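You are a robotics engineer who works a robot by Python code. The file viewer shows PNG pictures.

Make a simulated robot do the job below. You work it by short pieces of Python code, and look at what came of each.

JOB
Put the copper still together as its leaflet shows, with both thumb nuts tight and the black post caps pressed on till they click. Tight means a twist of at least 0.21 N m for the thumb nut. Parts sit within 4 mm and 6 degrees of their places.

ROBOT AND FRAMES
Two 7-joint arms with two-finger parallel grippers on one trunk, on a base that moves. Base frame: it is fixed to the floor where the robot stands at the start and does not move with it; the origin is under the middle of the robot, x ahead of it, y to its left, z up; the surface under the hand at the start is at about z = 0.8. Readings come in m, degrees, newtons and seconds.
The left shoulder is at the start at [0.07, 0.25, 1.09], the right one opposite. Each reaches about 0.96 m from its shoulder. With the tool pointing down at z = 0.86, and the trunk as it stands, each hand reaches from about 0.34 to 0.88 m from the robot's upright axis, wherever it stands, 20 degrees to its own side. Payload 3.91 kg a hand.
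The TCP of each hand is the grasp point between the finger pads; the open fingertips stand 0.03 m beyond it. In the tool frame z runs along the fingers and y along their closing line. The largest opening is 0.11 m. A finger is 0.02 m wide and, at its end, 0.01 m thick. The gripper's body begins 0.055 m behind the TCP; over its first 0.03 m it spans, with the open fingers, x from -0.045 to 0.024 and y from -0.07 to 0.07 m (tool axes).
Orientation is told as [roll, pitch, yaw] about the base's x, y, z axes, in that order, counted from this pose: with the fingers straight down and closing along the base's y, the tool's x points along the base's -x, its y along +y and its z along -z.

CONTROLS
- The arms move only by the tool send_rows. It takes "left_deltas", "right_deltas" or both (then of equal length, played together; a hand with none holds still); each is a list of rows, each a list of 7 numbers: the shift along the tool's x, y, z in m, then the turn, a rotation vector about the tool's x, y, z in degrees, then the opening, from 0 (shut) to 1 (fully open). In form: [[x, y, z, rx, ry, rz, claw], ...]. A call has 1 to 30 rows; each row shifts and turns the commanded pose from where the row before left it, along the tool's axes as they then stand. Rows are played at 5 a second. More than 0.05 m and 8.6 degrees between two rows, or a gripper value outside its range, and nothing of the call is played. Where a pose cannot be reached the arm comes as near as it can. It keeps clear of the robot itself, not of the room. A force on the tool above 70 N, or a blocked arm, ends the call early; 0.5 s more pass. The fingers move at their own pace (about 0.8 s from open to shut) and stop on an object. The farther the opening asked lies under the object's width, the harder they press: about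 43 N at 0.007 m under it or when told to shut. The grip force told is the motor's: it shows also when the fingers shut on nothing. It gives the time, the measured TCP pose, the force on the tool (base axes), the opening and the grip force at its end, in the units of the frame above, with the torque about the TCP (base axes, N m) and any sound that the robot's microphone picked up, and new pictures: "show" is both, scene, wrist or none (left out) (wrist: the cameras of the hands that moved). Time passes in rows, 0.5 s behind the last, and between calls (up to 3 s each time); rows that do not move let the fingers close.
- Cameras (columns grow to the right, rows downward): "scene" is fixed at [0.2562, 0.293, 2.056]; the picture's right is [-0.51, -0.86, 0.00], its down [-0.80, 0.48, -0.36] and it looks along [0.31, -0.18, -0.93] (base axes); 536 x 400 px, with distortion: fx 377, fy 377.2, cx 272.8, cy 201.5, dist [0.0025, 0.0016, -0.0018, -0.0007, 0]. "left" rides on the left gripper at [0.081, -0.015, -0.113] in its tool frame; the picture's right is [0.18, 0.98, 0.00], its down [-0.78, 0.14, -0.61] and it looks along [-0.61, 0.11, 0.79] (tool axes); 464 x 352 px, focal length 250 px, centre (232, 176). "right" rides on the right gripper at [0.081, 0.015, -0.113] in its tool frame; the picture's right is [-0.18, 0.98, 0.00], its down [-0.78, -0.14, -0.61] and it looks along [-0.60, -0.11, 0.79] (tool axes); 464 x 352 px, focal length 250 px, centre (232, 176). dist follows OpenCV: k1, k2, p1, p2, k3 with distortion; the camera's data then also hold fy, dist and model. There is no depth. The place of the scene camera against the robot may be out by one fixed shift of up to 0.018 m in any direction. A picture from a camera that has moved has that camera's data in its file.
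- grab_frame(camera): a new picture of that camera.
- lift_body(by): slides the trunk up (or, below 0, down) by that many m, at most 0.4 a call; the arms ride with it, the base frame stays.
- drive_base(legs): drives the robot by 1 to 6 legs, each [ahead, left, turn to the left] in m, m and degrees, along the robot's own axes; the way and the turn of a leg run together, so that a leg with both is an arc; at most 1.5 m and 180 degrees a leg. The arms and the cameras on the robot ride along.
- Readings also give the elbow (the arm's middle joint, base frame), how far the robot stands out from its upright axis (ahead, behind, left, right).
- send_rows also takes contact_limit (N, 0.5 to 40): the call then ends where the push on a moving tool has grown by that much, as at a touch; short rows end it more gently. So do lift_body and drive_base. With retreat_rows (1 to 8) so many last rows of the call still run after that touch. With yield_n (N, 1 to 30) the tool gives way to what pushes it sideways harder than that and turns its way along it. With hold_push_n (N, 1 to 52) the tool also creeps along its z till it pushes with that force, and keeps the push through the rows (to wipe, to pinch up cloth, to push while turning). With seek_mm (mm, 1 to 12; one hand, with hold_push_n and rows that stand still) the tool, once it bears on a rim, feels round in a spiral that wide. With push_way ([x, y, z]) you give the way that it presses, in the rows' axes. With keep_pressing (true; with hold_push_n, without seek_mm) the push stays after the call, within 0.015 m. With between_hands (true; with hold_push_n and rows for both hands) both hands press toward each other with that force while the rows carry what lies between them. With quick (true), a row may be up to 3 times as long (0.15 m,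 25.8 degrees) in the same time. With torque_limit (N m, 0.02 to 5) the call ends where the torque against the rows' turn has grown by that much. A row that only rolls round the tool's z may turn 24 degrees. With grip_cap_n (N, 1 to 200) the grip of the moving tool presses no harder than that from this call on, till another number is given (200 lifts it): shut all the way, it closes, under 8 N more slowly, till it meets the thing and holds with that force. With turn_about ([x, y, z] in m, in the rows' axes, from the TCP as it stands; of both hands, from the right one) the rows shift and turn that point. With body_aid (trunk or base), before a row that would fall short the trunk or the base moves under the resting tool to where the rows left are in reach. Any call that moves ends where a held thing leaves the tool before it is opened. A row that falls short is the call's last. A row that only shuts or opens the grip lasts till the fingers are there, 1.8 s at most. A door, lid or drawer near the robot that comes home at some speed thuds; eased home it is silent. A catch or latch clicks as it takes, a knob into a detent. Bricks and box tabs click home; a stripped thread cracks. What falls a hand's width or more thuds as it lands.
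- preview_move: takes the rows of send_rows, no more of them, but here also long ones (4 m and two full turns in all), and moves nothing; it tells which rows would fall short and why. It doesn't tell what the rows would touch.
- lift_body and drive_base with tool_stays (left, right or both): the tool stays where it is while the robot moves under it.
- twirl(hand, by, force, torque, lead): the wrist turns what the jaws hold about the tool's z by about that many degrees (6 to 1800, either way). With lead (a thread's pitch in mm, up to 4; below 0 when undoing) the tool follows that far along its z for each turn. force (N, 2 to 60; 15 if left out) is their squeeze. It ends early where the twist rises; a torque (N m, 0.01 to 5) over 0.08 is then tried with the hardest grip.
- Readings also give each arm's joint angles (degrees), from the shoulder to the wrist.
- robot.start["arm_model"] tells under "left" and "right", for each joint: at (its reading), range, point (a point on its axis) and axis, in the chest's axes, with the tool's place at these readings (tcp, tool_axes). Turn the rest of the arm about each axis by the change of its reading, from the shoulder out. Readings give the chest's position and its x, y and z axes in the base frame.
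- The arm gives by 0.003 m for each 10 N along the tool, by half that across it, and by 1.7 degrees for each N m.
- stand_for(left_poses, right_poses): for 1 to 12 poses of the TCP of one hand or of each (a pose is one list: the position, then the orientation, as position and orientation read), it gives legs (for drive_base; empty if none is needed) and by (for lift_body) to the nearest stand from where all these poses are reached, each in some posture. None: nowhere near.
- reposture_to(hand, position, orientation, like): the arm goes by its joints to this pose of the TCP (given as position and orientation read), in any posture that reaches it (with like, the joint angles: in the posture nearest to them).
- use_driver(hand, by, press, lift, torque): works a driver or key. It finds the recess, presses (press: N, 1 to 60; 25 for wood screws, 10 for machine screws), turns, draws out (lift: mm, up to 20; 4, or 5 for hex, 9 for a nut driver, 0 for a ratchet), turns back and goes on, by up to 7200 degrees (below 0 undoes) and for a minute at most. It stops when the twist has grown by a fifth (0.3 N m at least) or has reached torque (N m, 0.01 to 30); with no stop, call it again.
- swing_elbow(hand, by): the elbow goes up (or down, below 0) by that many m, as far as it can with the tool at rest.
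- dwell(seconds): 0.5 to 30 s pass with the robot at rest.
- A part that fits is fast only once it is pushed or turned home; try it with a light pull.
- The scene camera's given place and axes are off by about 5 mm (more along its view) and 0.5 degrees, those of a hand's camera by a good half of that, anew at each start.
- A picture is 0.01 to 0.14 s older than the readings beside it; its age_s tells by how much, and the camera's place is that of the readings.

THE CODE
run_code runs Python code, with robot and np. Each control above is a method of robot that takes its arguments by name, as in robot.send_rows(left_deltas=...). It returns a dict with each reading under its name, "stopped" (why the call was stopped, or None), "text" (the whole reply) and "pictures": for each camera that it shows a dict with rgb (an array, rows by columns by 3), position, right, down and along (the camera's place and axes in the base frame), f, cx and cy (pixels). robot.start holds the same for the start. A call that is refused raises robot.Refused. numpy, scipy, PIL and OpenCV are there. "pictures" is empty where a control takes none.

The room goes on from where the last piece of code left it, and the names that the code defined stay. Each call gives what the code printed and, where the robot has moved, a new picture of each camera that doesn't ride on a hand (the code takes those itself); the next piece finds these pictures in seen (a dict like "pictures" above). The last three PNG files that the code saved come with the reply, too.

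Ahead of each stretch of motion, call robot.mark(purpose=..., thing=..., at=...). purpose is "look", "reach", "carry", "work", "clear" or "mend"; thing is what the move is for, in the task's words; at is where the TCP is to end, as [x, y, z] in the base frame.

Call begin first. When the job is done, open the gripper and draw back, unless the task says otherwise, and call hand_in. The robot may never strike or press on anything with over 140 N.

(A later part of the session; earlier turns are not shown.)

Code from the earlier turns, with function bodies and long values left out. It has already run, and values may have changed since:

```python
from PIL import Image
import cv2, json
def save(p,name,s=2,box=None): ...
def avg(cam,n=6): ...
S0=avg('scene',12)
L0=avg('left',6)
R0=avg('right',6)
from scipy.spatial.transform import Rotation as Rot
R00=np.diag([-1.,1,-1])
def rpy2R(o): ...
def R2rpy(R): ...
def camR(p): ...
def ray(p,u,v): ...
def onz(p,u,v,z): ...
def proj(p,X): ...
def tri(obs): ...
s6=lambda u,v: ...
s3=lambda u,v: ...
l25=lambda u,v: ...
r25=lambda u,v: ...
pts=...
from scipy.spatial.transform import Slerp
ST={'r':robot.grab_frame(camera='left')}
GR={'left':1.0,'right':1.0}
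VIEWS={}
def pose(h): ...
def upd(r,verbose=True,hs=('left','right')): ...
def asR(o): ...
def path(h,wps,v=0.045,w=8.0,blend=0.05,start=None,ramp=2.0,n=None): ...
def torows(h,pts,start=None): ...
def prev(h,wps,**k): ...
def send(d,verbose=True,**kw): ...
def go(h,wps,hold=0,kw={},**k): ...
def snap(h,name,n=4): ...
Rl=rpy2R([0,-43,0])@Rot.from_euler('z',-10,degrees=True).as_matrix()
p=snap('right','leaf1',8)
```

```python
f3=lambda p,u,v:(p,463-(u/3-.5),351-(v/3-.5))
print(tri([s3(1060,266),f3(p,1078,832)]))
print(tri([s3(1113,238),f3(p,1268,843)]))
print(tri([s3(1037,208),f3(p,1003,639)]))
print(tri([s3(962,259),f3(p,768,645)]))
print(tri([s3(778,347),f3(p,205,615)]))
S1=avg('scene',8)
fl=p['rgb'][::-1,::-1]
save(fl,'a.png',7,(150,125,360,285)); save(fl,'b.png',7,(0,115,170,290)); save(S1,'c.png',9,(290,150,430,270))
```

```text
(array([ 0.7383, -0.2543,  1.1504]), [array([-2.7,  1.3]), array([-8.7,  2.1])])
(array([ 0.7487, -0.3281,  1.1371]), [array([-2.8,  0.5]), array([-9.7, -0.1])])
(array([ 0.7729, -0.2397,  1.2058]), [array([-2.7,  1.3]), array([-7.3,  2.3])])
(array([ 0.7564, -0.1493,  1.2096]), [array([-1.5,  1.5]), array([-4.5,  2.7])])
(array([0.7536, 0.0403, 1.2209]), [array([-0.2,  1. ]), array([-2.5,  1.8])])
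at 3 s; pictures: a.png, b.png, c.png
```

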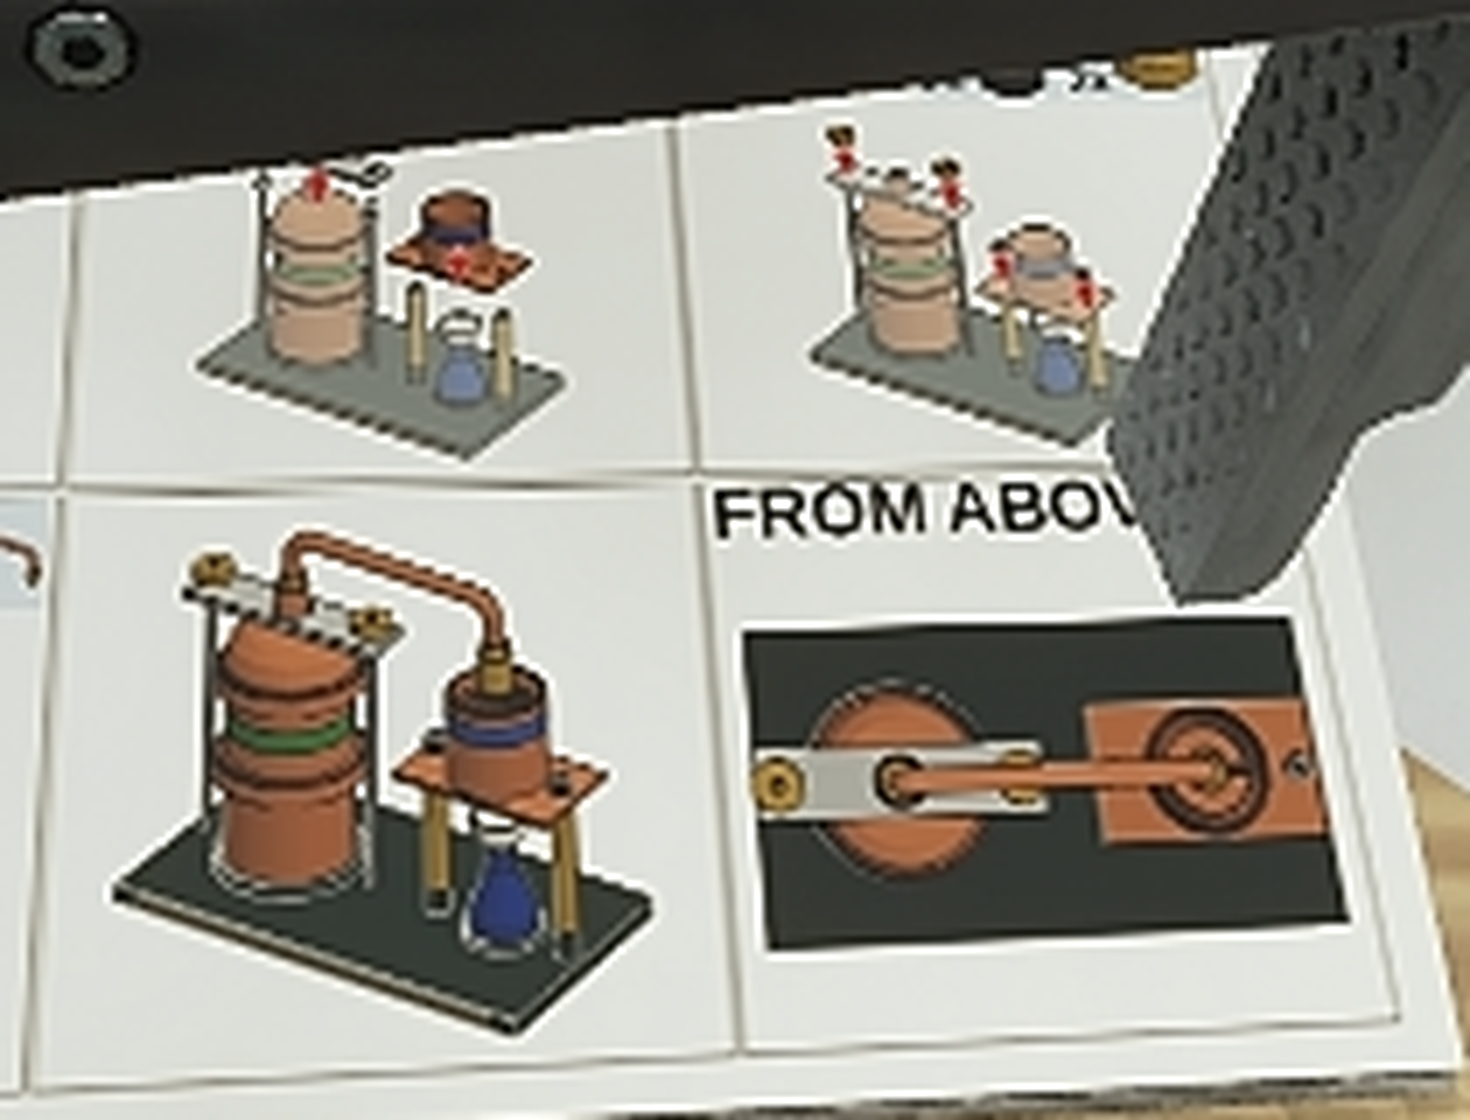

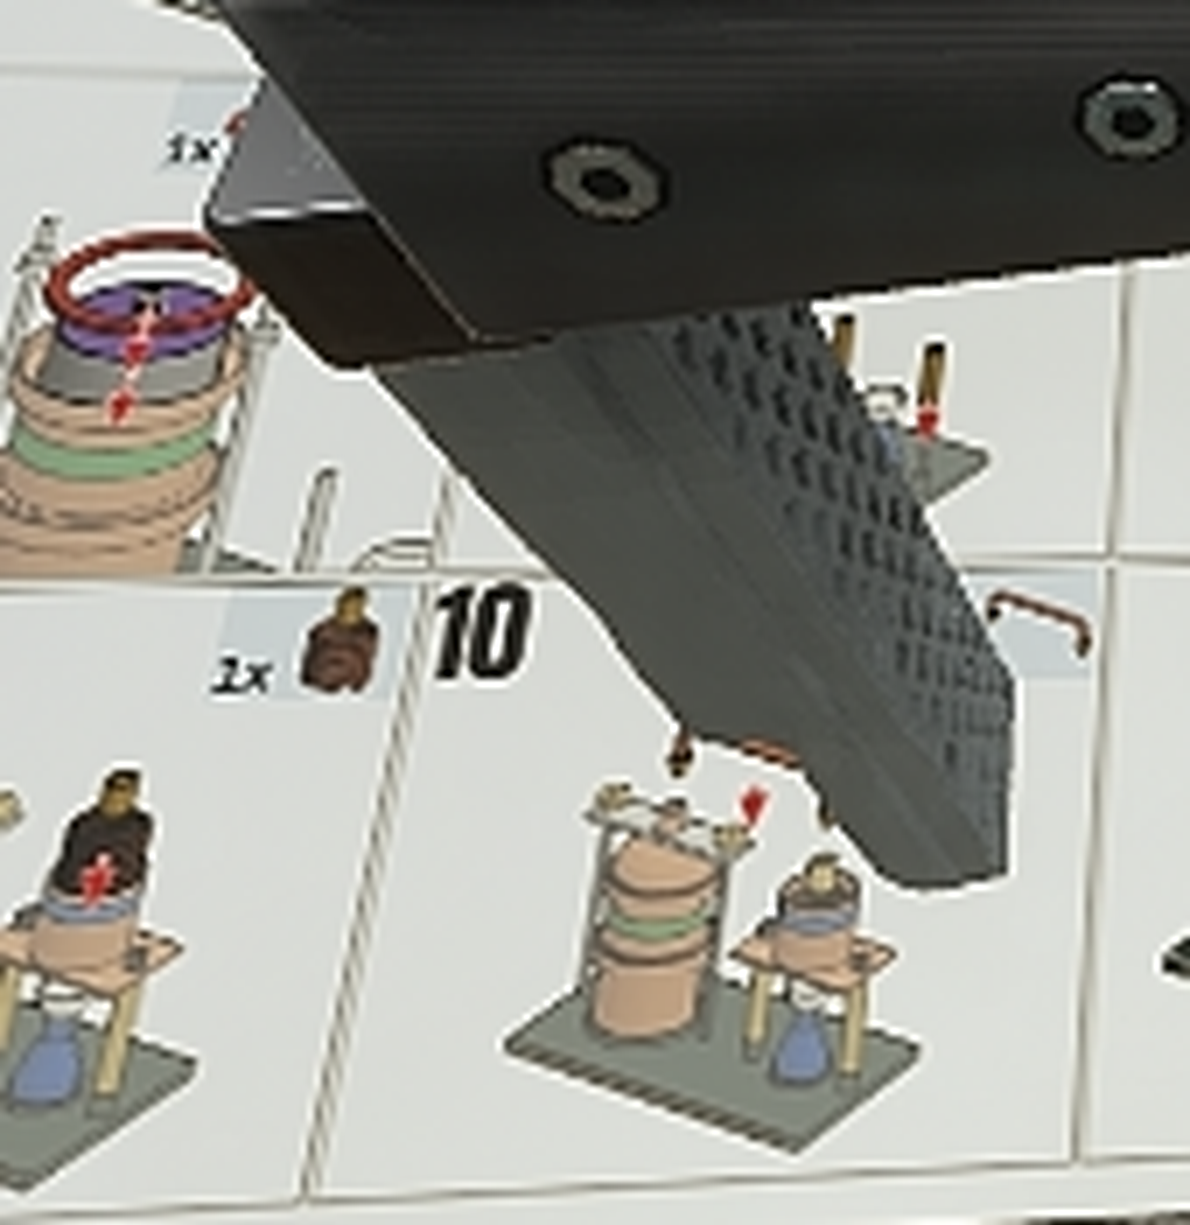

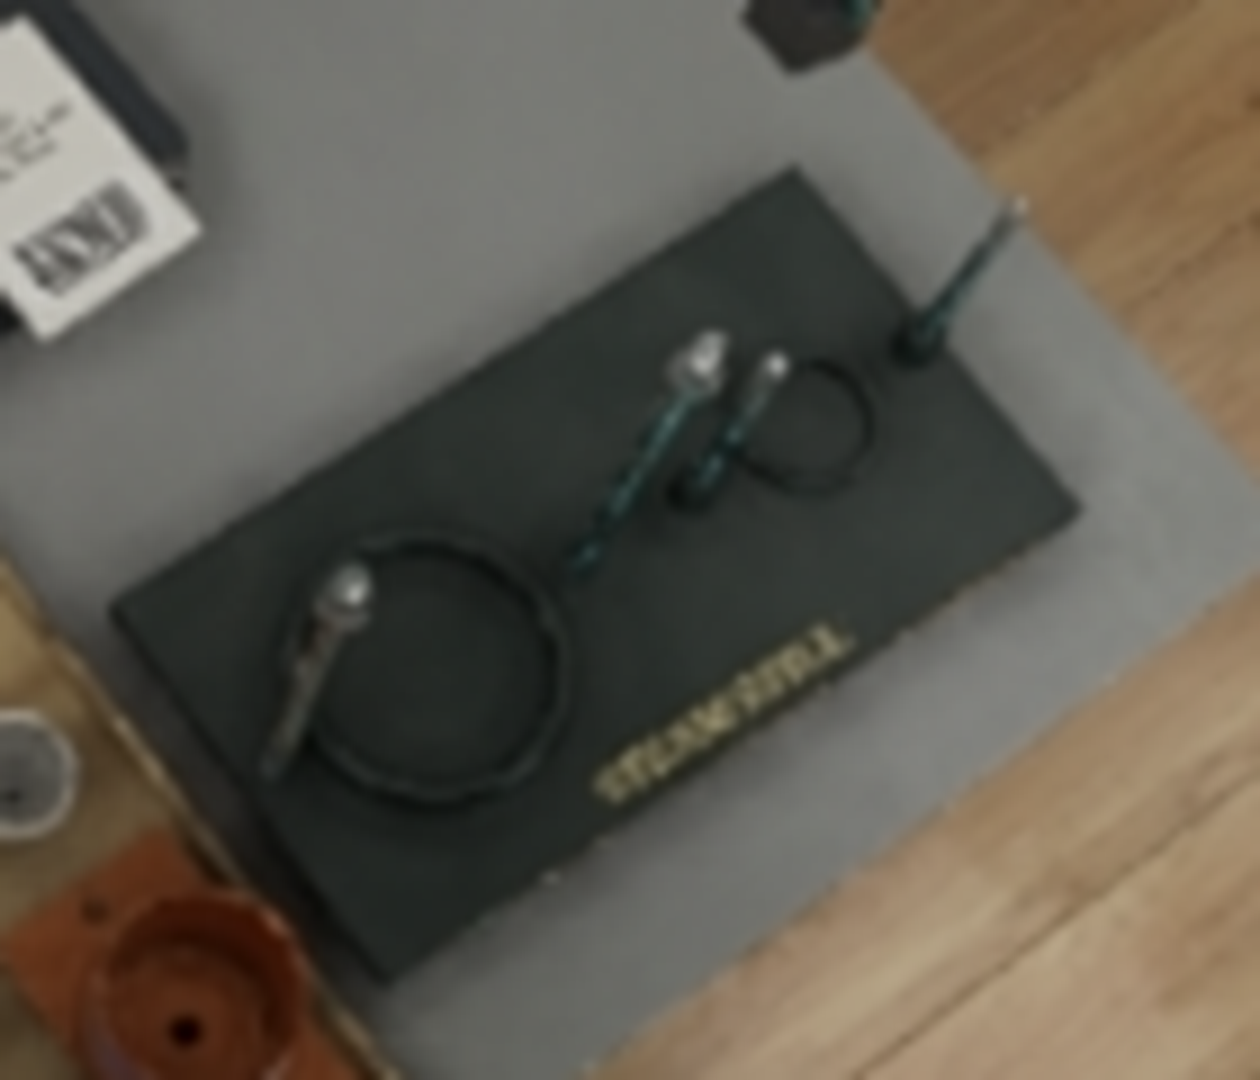

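```python
from PIL import ImageDraw
def zoom(p,name,box,s=None,marks=None,gamma=1.0,grid=10,curves=None):
    a=np.asarray(p['rgb'] if isinstance(p,dict) else p).astype(float)
    a=(255*(a/255)**gamma).astype(np.uint8)
    x0,y0,x1,y1=[int(round(b)) for b in box]
    if s is None: s=max(1,int(min(1500/(x1-x0),1100/(y1-y0))))
    im=Image.fromarray(a).crop((x0,y0,x1,y1)).resize(((x1-x0)*s,(y1-y0)*s),Image.BICUBIC)
    d=ImageDraw.Draw(im)
    T=lambda u,v:((u-x0+.5)*s,(v-y0+.5)*s)
    if grid:
        for u in range(-(-x0//grid)*grid,x1,grid):
            X=T(u,0)[0]; d.line([X,0,X,8],fill=(255,255,0)); d.text((X+2,8),str(u),fill=(255,255,0))
        for v in range(-(-y0//grid)*grid,y1,grid):
            Y=T(0,v)[1]; d.line([0,Y,8,Y],fill=(255,255,0)); d.text((10,Y-5),str(v),fill=(255,255,0))
    if marks is not None:
        for u,v in marks:
            X,Y=T(u,v); d.line([X-5,Y,X+5,Y],fill=(0,255,255)); d.line([X,Y-5,X,Y+5],fill=(0,255,255))
    if curves is not None:
        for c in curves:
            for u,v in c:
                X,Y=T(u,v); d.ellipse([X-1,Y-1,X+1,Y+1],fill=(0,255,0))
    if name: im.save(name); print(name,'box',(x0,y0),'scale',s)
    return im
zoom(R0,'a.png',(20,0,240,160),7,gamma=.7); zoom(R0,'b.png',(240,0,464,200),6,gamma=.8); zoom(L0,'c.png',(0,0,240,215),6,gamma=.8)
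```

```text
a.png box (20, 0) scale 7
b.png box (240, 0) scale 6
c.png box (0, 0) scale 6
at 3 s; pictures: a.png, b.png, c.png
```

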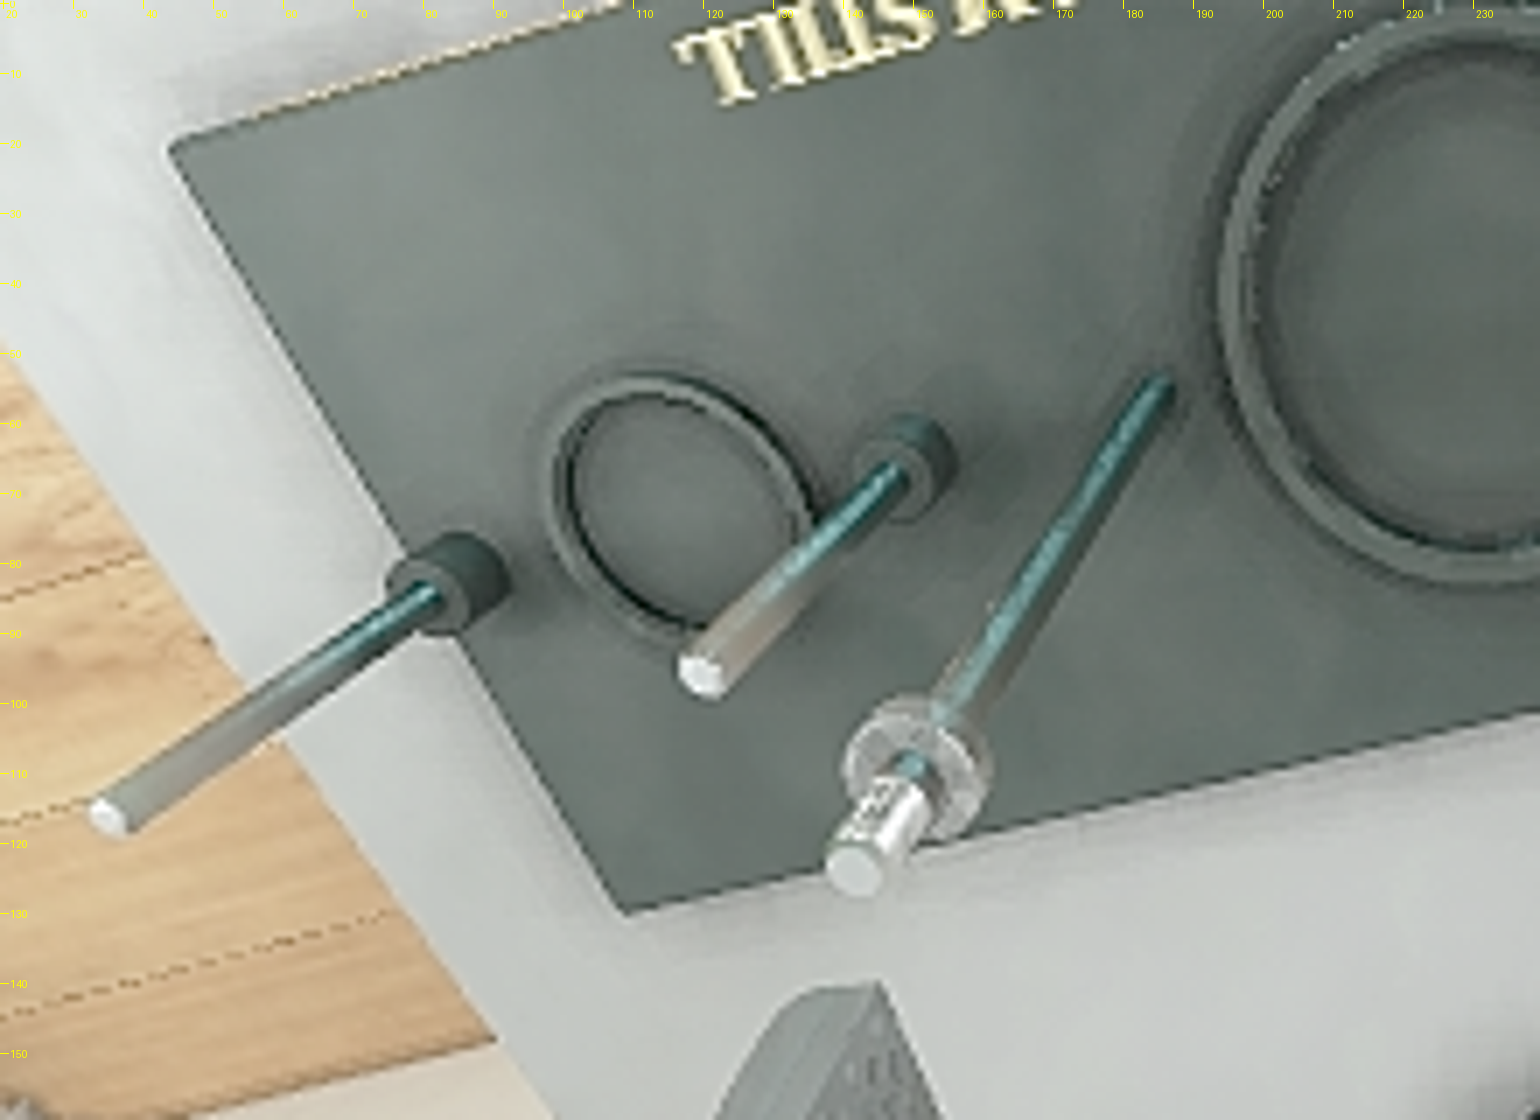

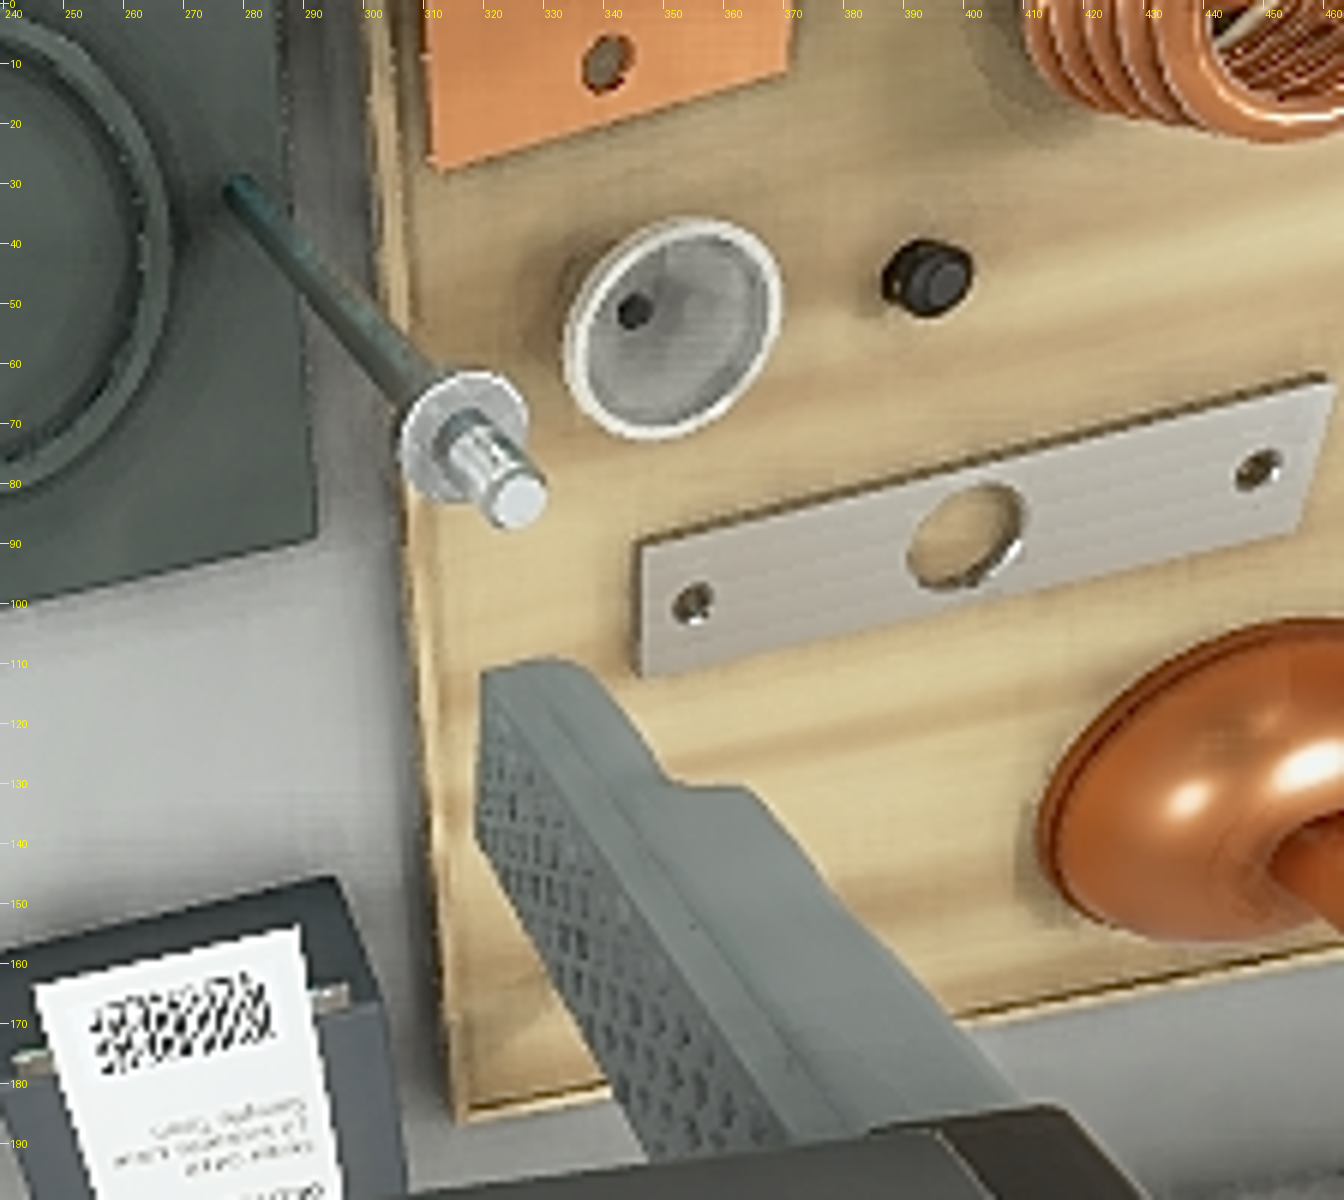

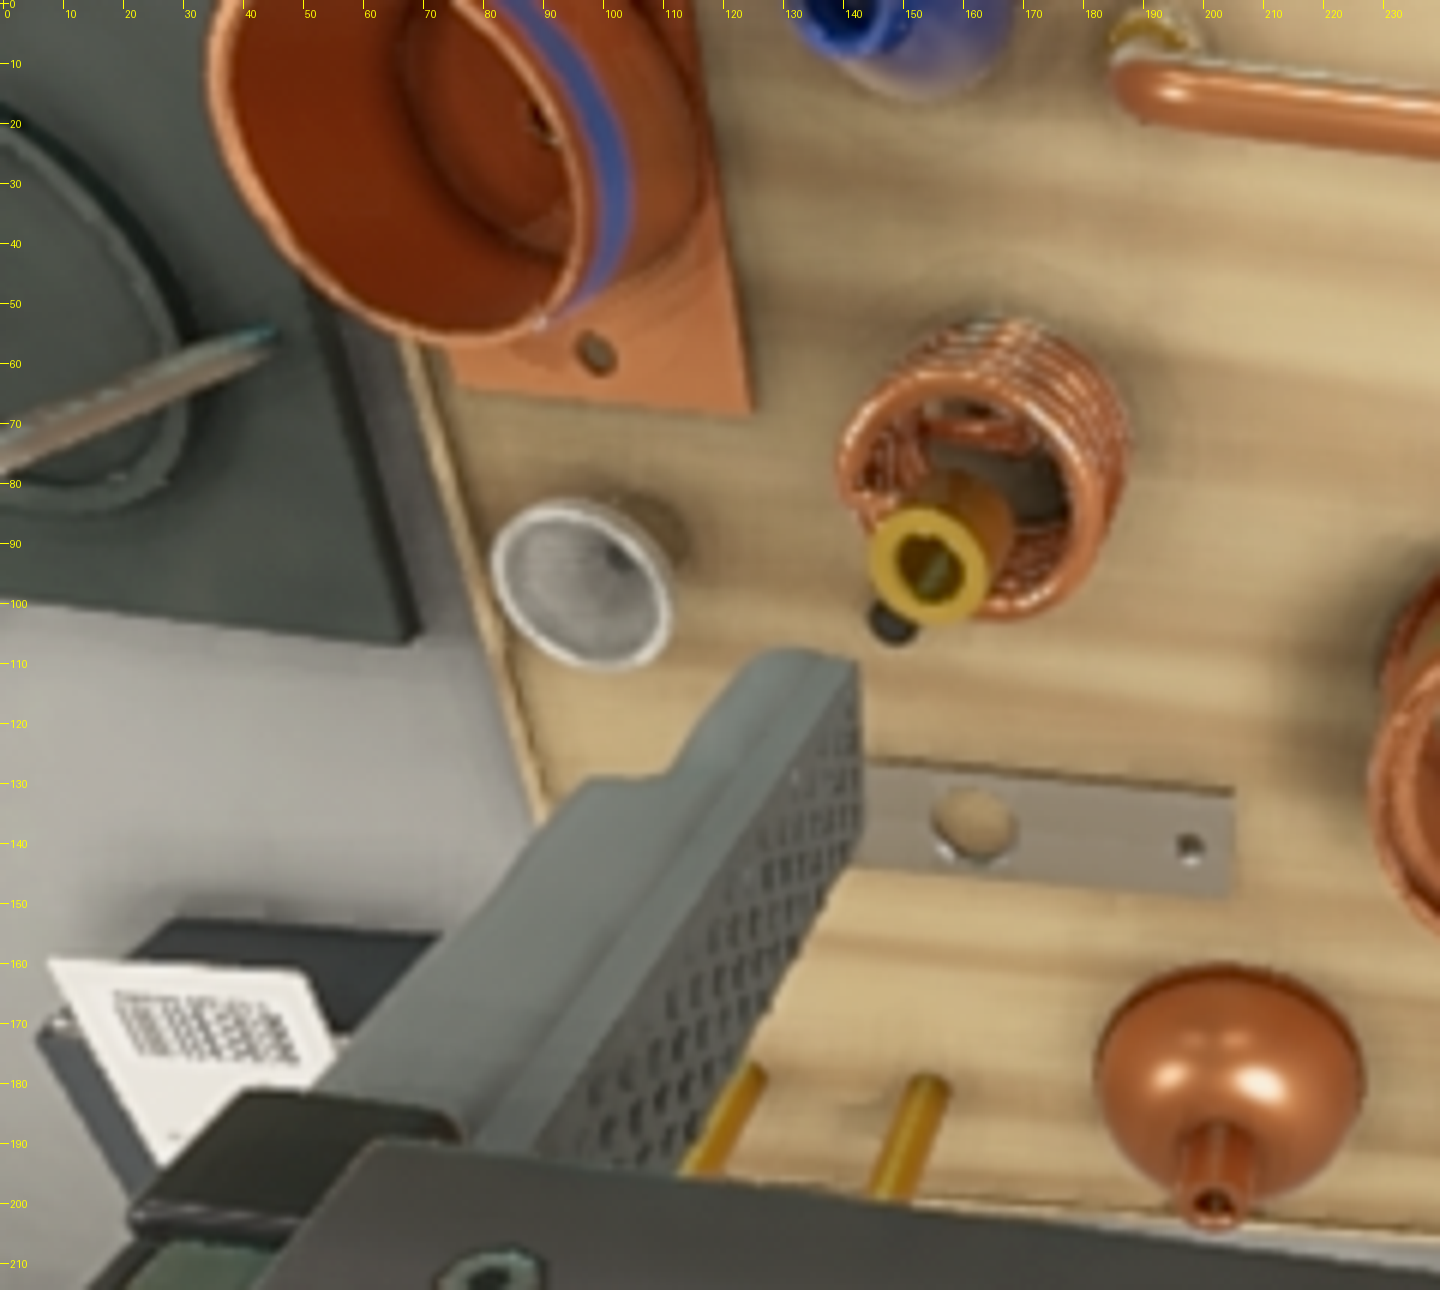

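```python
zoom(L0,'a.png',(220,0,464,230),6,gamma=.9); zoom(S0,'b.png',(190,165,345,325),9,gamma=.8); zoom(S0,'c.png',(85,220,215,385),9,gamma=.8)
```

```text
a.png box (220, 0) scale 6
b.png box (190, 165) scale 9
c.png box (85, 220) scale 9
at 3 s; pictures: a.png, b.png, c.png
```

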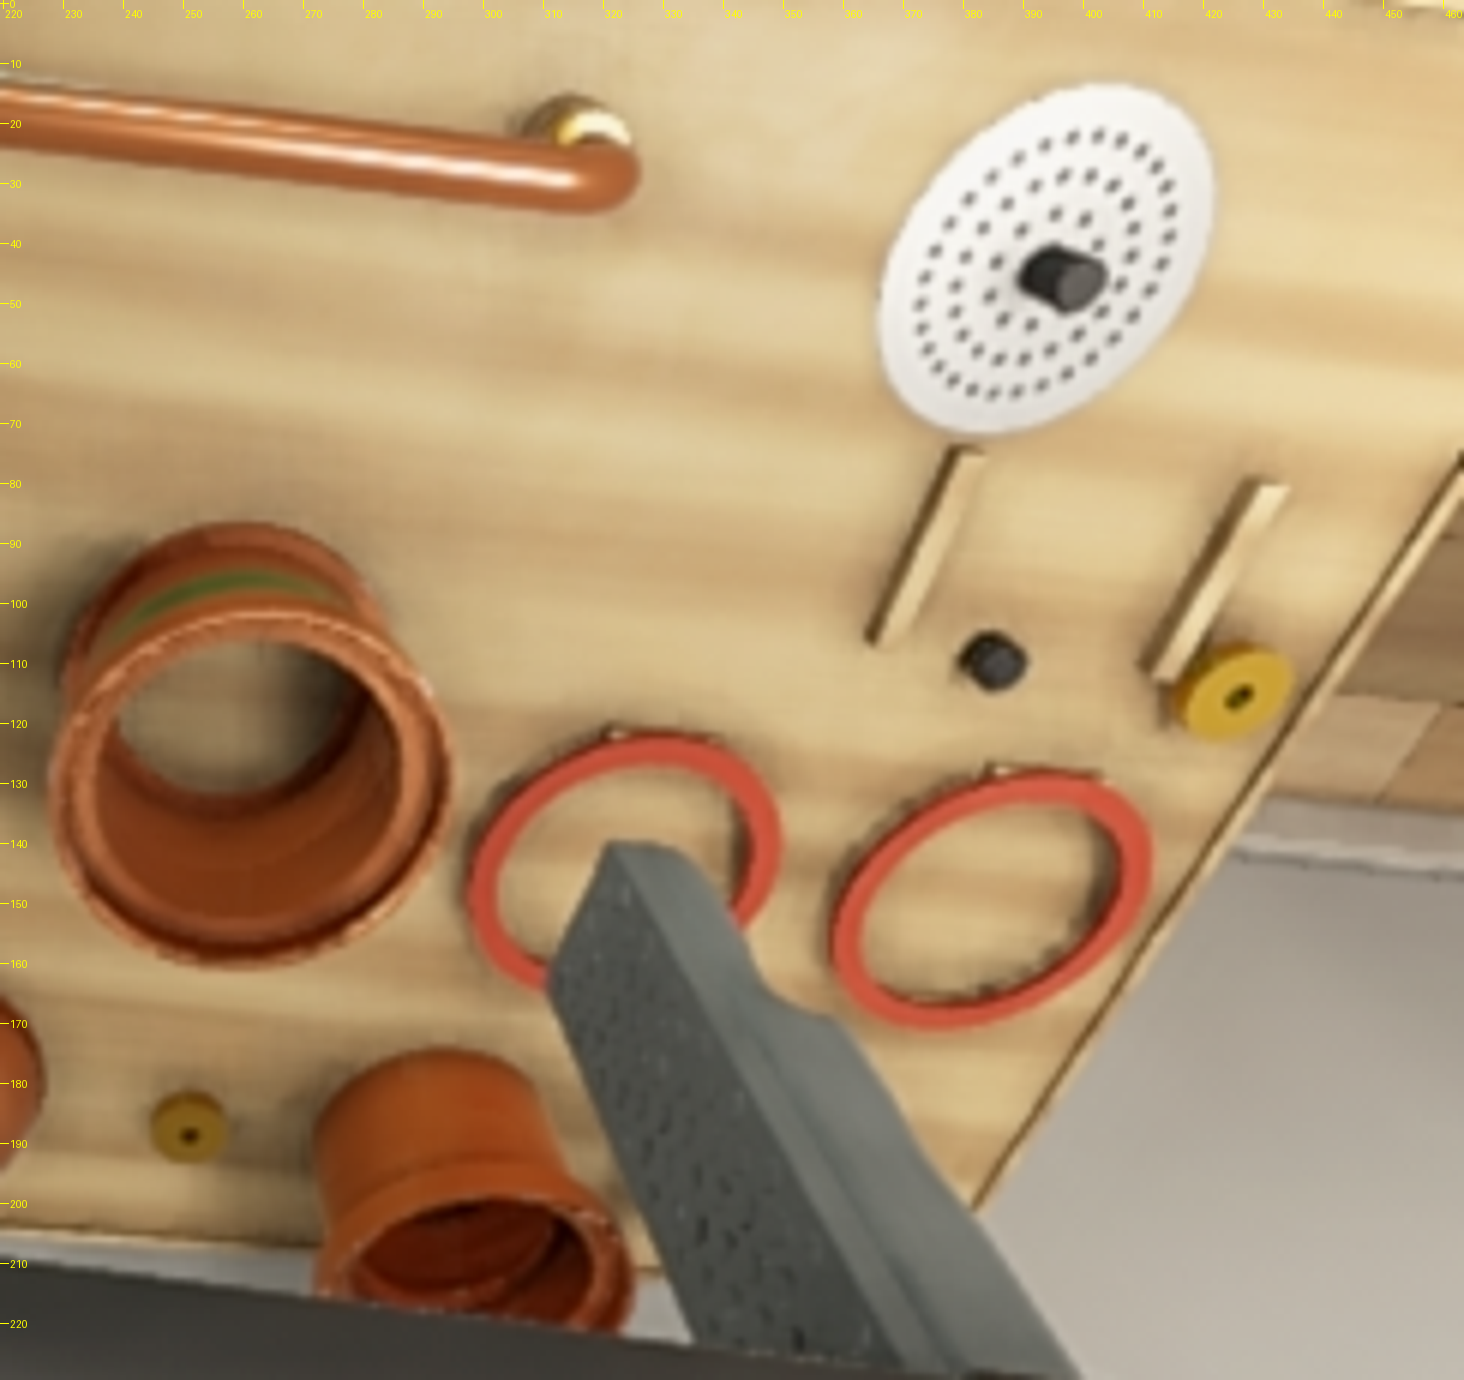

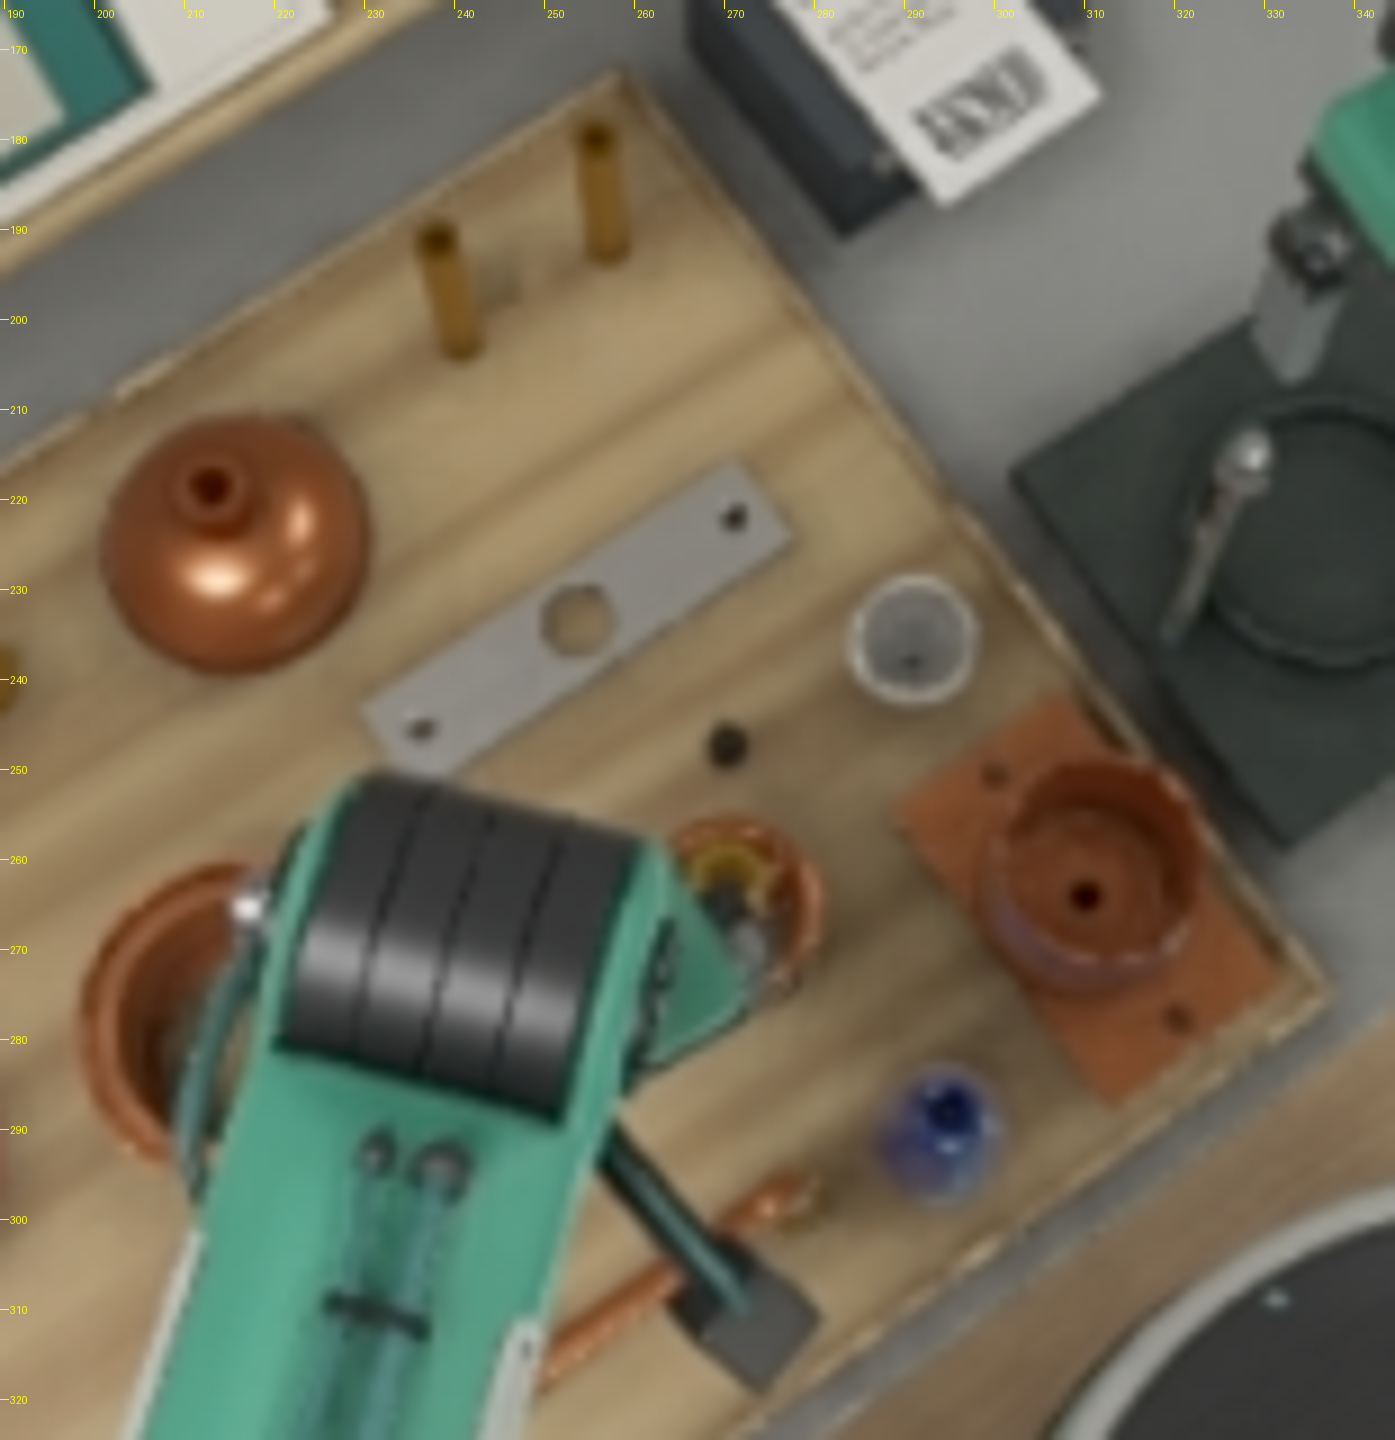

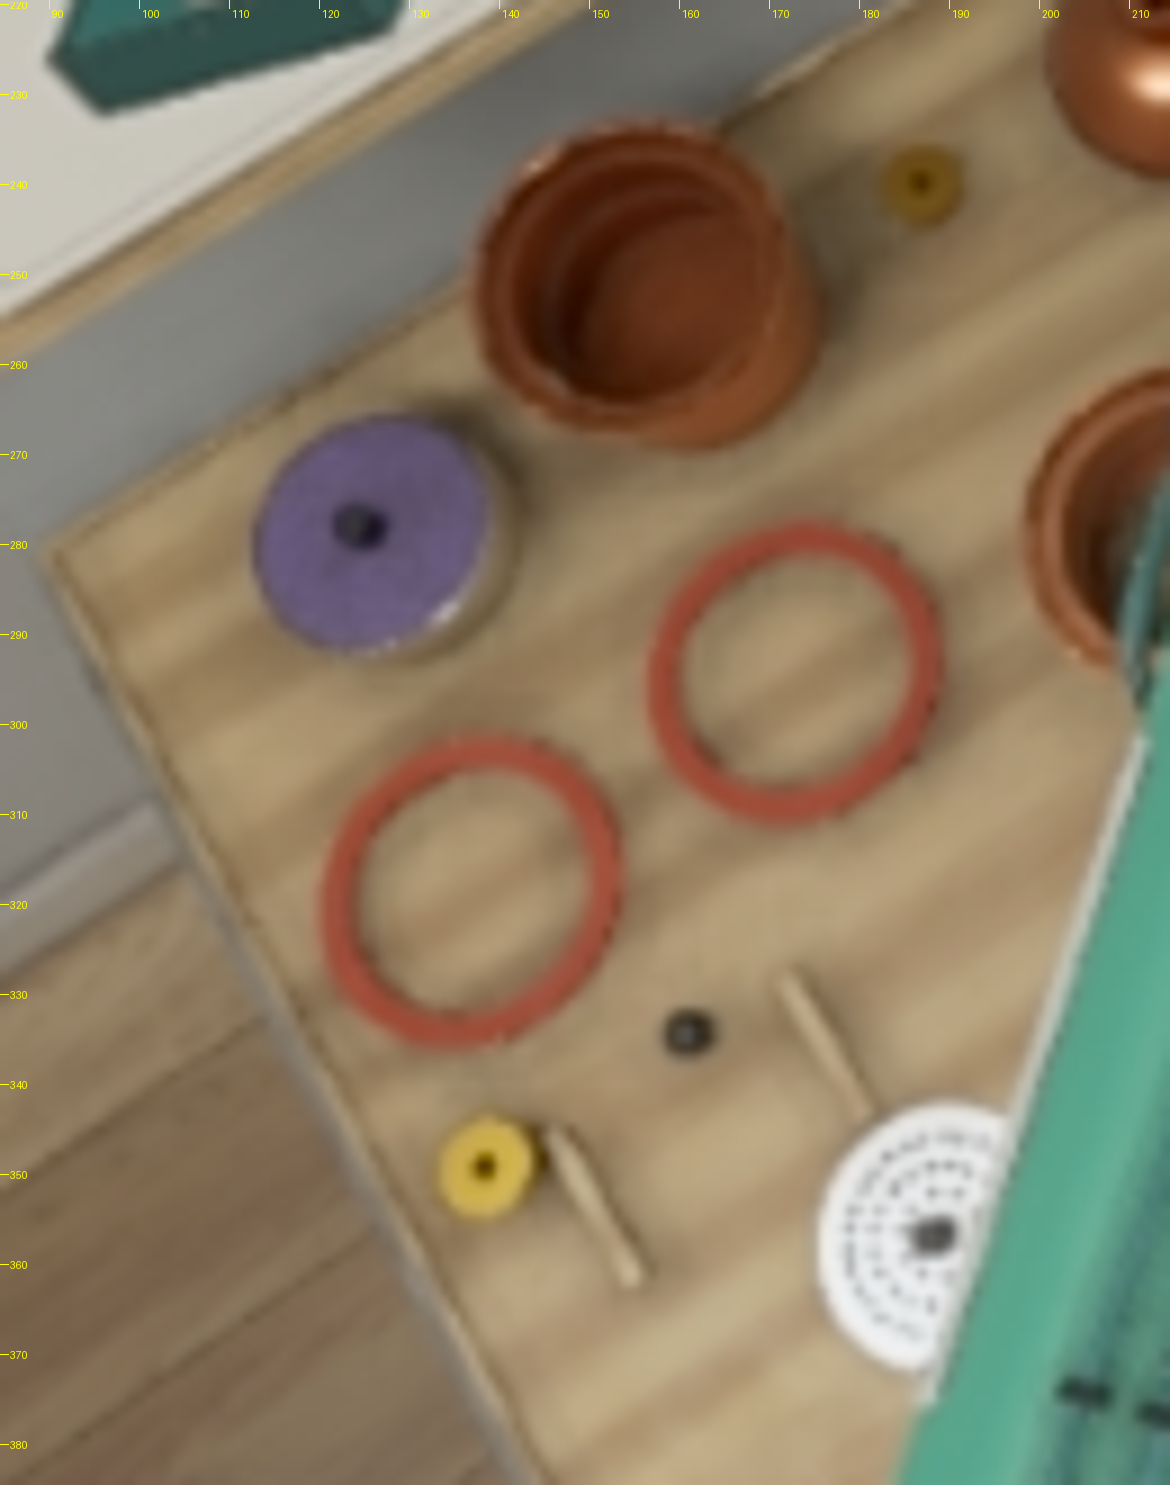

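```python
def toolpts(p,X): return p['tcp']+np.atleast_2d(X)@p['R'].T
FT=[[sx*.01,sy*.055,.03] for sy in (1,-1) for sx in (1,-1)]
ims=[]
for p in (R0,VIEWS['leaf1'],L0):
    uv=proj(p,toolpts(p,FT)); print(uv)
    row=[]
    for k in (0,2):
        c=uv[k:k+2].mean(0).round()
        row.append(np.asarray(zoom(p,None,(c[0]-25,c[1]-22,c[0]+25,c[1]+22),10,marks=uv,gamma=.7,grid=5))); print((c[0]-25,c[1]-22))
    ims.append(np.concatenate(row,1))
Image.fromarray(np.concatenate(ims,0)).save('a.png')
```

```text
[[320.4568 113.4384]
 [319.4368 141.8633]
 [148.0717 142.1344]
 [159.0149 166.6   ]]
(np.float64(295.0), np.float64(106.0))
(np.float64(129.0), np.float64(132.0))
[[316.5934 112.2666]
 [315.7969 140.7005]
 [145.0016 140.4947]
 [156.0601 165.0133]]
(np.float64(291.0), np.float64(104.0))
(np.float64(126.0), np.float64(131.0))
[[319.1783 142.5016]
 [308.089  167.0131]
 [146.6171 114.3607]
 [147.5386 142.7466]]
(np.float64(289.0), np.float64(133.0))
(np.float64(122.0), np.float64(107.0))
at 3 s; pictures: a.png
```

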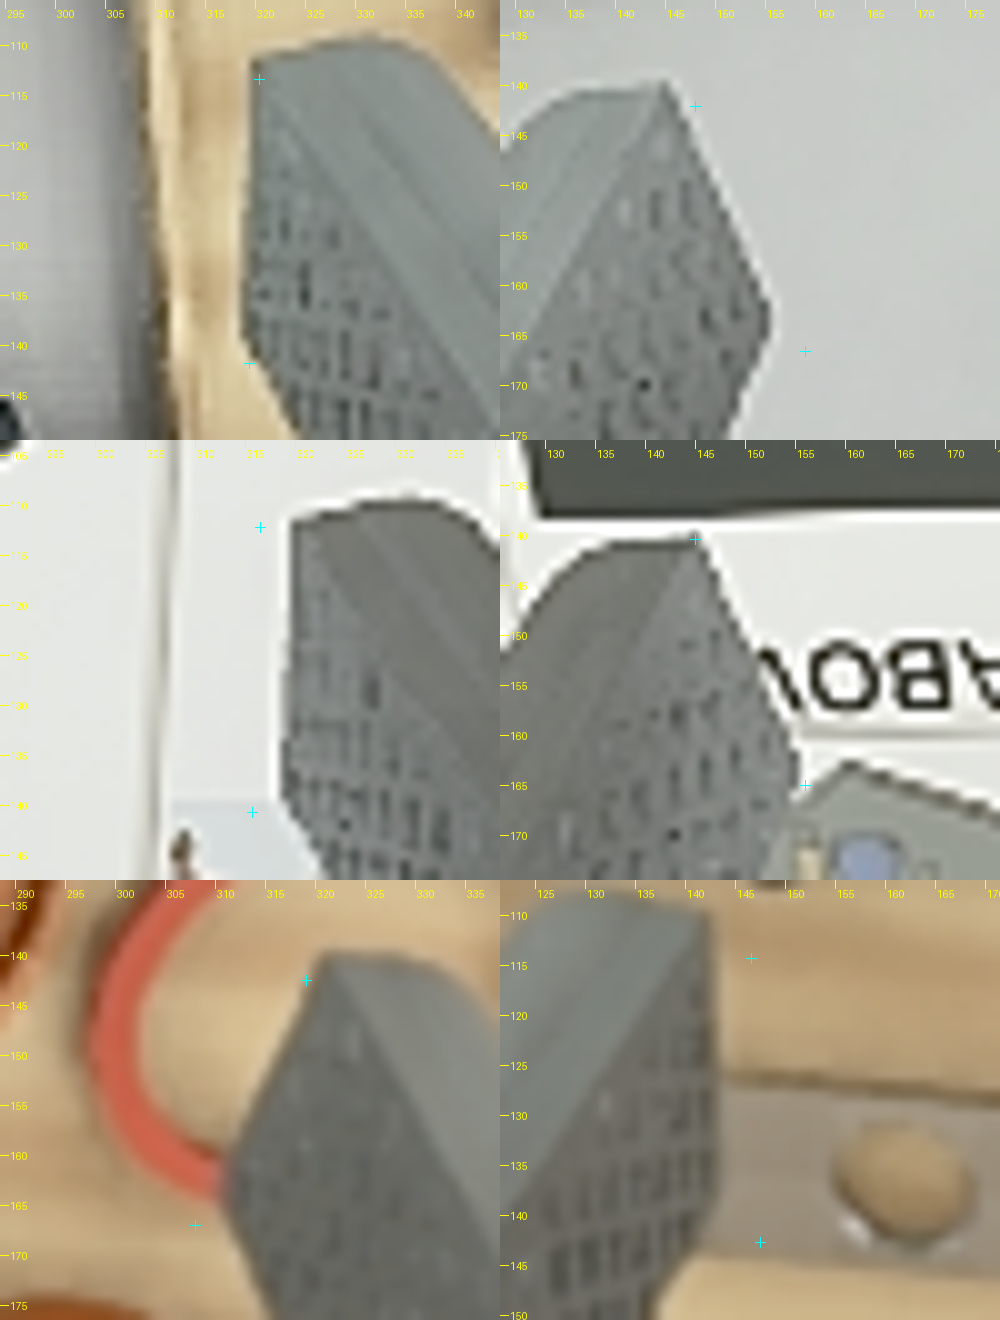

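```python
def mount(p,t,R): return R.T@(p['position']-t), Rot.from_matrix(R.T@camR(p)).as_rotvec(degrees=True)
for k in ('L0','R0','leaf1'):
    p=VIEWS[k]; print(k,*mount(p,p['tcp'],p['R']))
r=upd(robot.dwell(seconds=0.5))
print(r['text'])
for h in ('left','right'):
    p=robot.grab_frame(camera=h)['pictures'][h]; print(h,p['position'],*mount(p,*pose(h)))
print(VIEWS['leaf1']['position'],L0['position'])
```

```text
L0 [ 0.0816 -0.0154 -0.1118] [-31.4865 -26.4171  76.6655]
R0 [ 0.0817  0.0138 -0.1123] [-27.5811 -33.101   96.3011]
leaf1 [ 0.0808  0.016  -0.1134] [-27.5192 -33.1215  96.1503]
t 3.1 stopped: None
  left [0.4091, 0.2903, 1.1484] [0.0, 0.1, 0.1] F [0.5, -1.2, 0.4] T [0.03, 0.0, 0.0] open 0.11 grip 0.1 q [-10.4, 131.4, 35.7, 120.0, 135.0, -85.3, 45.4]
  right [0.6484, -0.1203, 1.2604] [-9.1, -42.1, 13.4] F [-0.6, 0.8, 0.3] T [0.02, 0.0, -0.02] open 0.1102 grip 0.1 q [123.0, 31.0, -87.2, 93.3, -98.8, 88.2, -127.7]
  extra {'left_mean force': [0.1, -0.39, 0.35], 'right_mean force': [0.19, -0.36, -0.15]}
clock: 3.1
left_position: [0.4091, 0.2903, 1.1484]
left_orientation: [0.0, 0.1, 0.1]
left_contact_force: [0.5, -1.2, 0.4]
left_mean force: [0.1, -0.39, 0.35]
left_torque: [0.03, 0.0, 0.0]
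left_opening: 0.11
left_finger_force: 0.1
left_joint angles: [-10.4, 131.4, 35.7, 120.0, 135.0, -85.3, 45.4]
left_elbow: [0.1328, 0.5441, 1.3583]
right_position: [0.6484, -0.1203, 1.2604]
right_orientation: [-9.1, -42.1, 13.4]
right_contact_force: [-0.6, 0.8, 0.3]
right_mean force: [0.19, -0.36, -0.15]
right_torque: [0.02, 0.0, -0.02]
right_opening: 0.1102
right_finger_force: 0.1
right_joint angles: [123.0, 31.0, -87.2, 93.3, -98.8, 88.2, -127.7]
right_elbow: [0.3658, -0.4393, 1.2823]
trunk travel left (down, up): [-0.525, 0.415]
robot x, y, heading: [0.0012, -0.0003, 0.1]
stands out: [0.684, 0.29, 0.63, 0.51]
chest position: [0.0043, 0.0009, 1.0887]
chest axes: [[1.0, 0.0, -0.0032], [0.0, 1.0, -0.0006], [0.0032, 0.0006, 1.0]]
left [0.3277 0.2747 1.2603] [ 0.0816 -0.0155 -0.1118] [-31.5755 -26.4058  76.6773]
right [ 0.5109 -0.1184  1.2875] [ 0.0807  0.016  -0.1134] [-27.512  -33.1113  96.1555]
[ 0.511  -0.1184  1.2874] [0.3277 0.2743 1.2601]
at 3 s; pictures: scene
```

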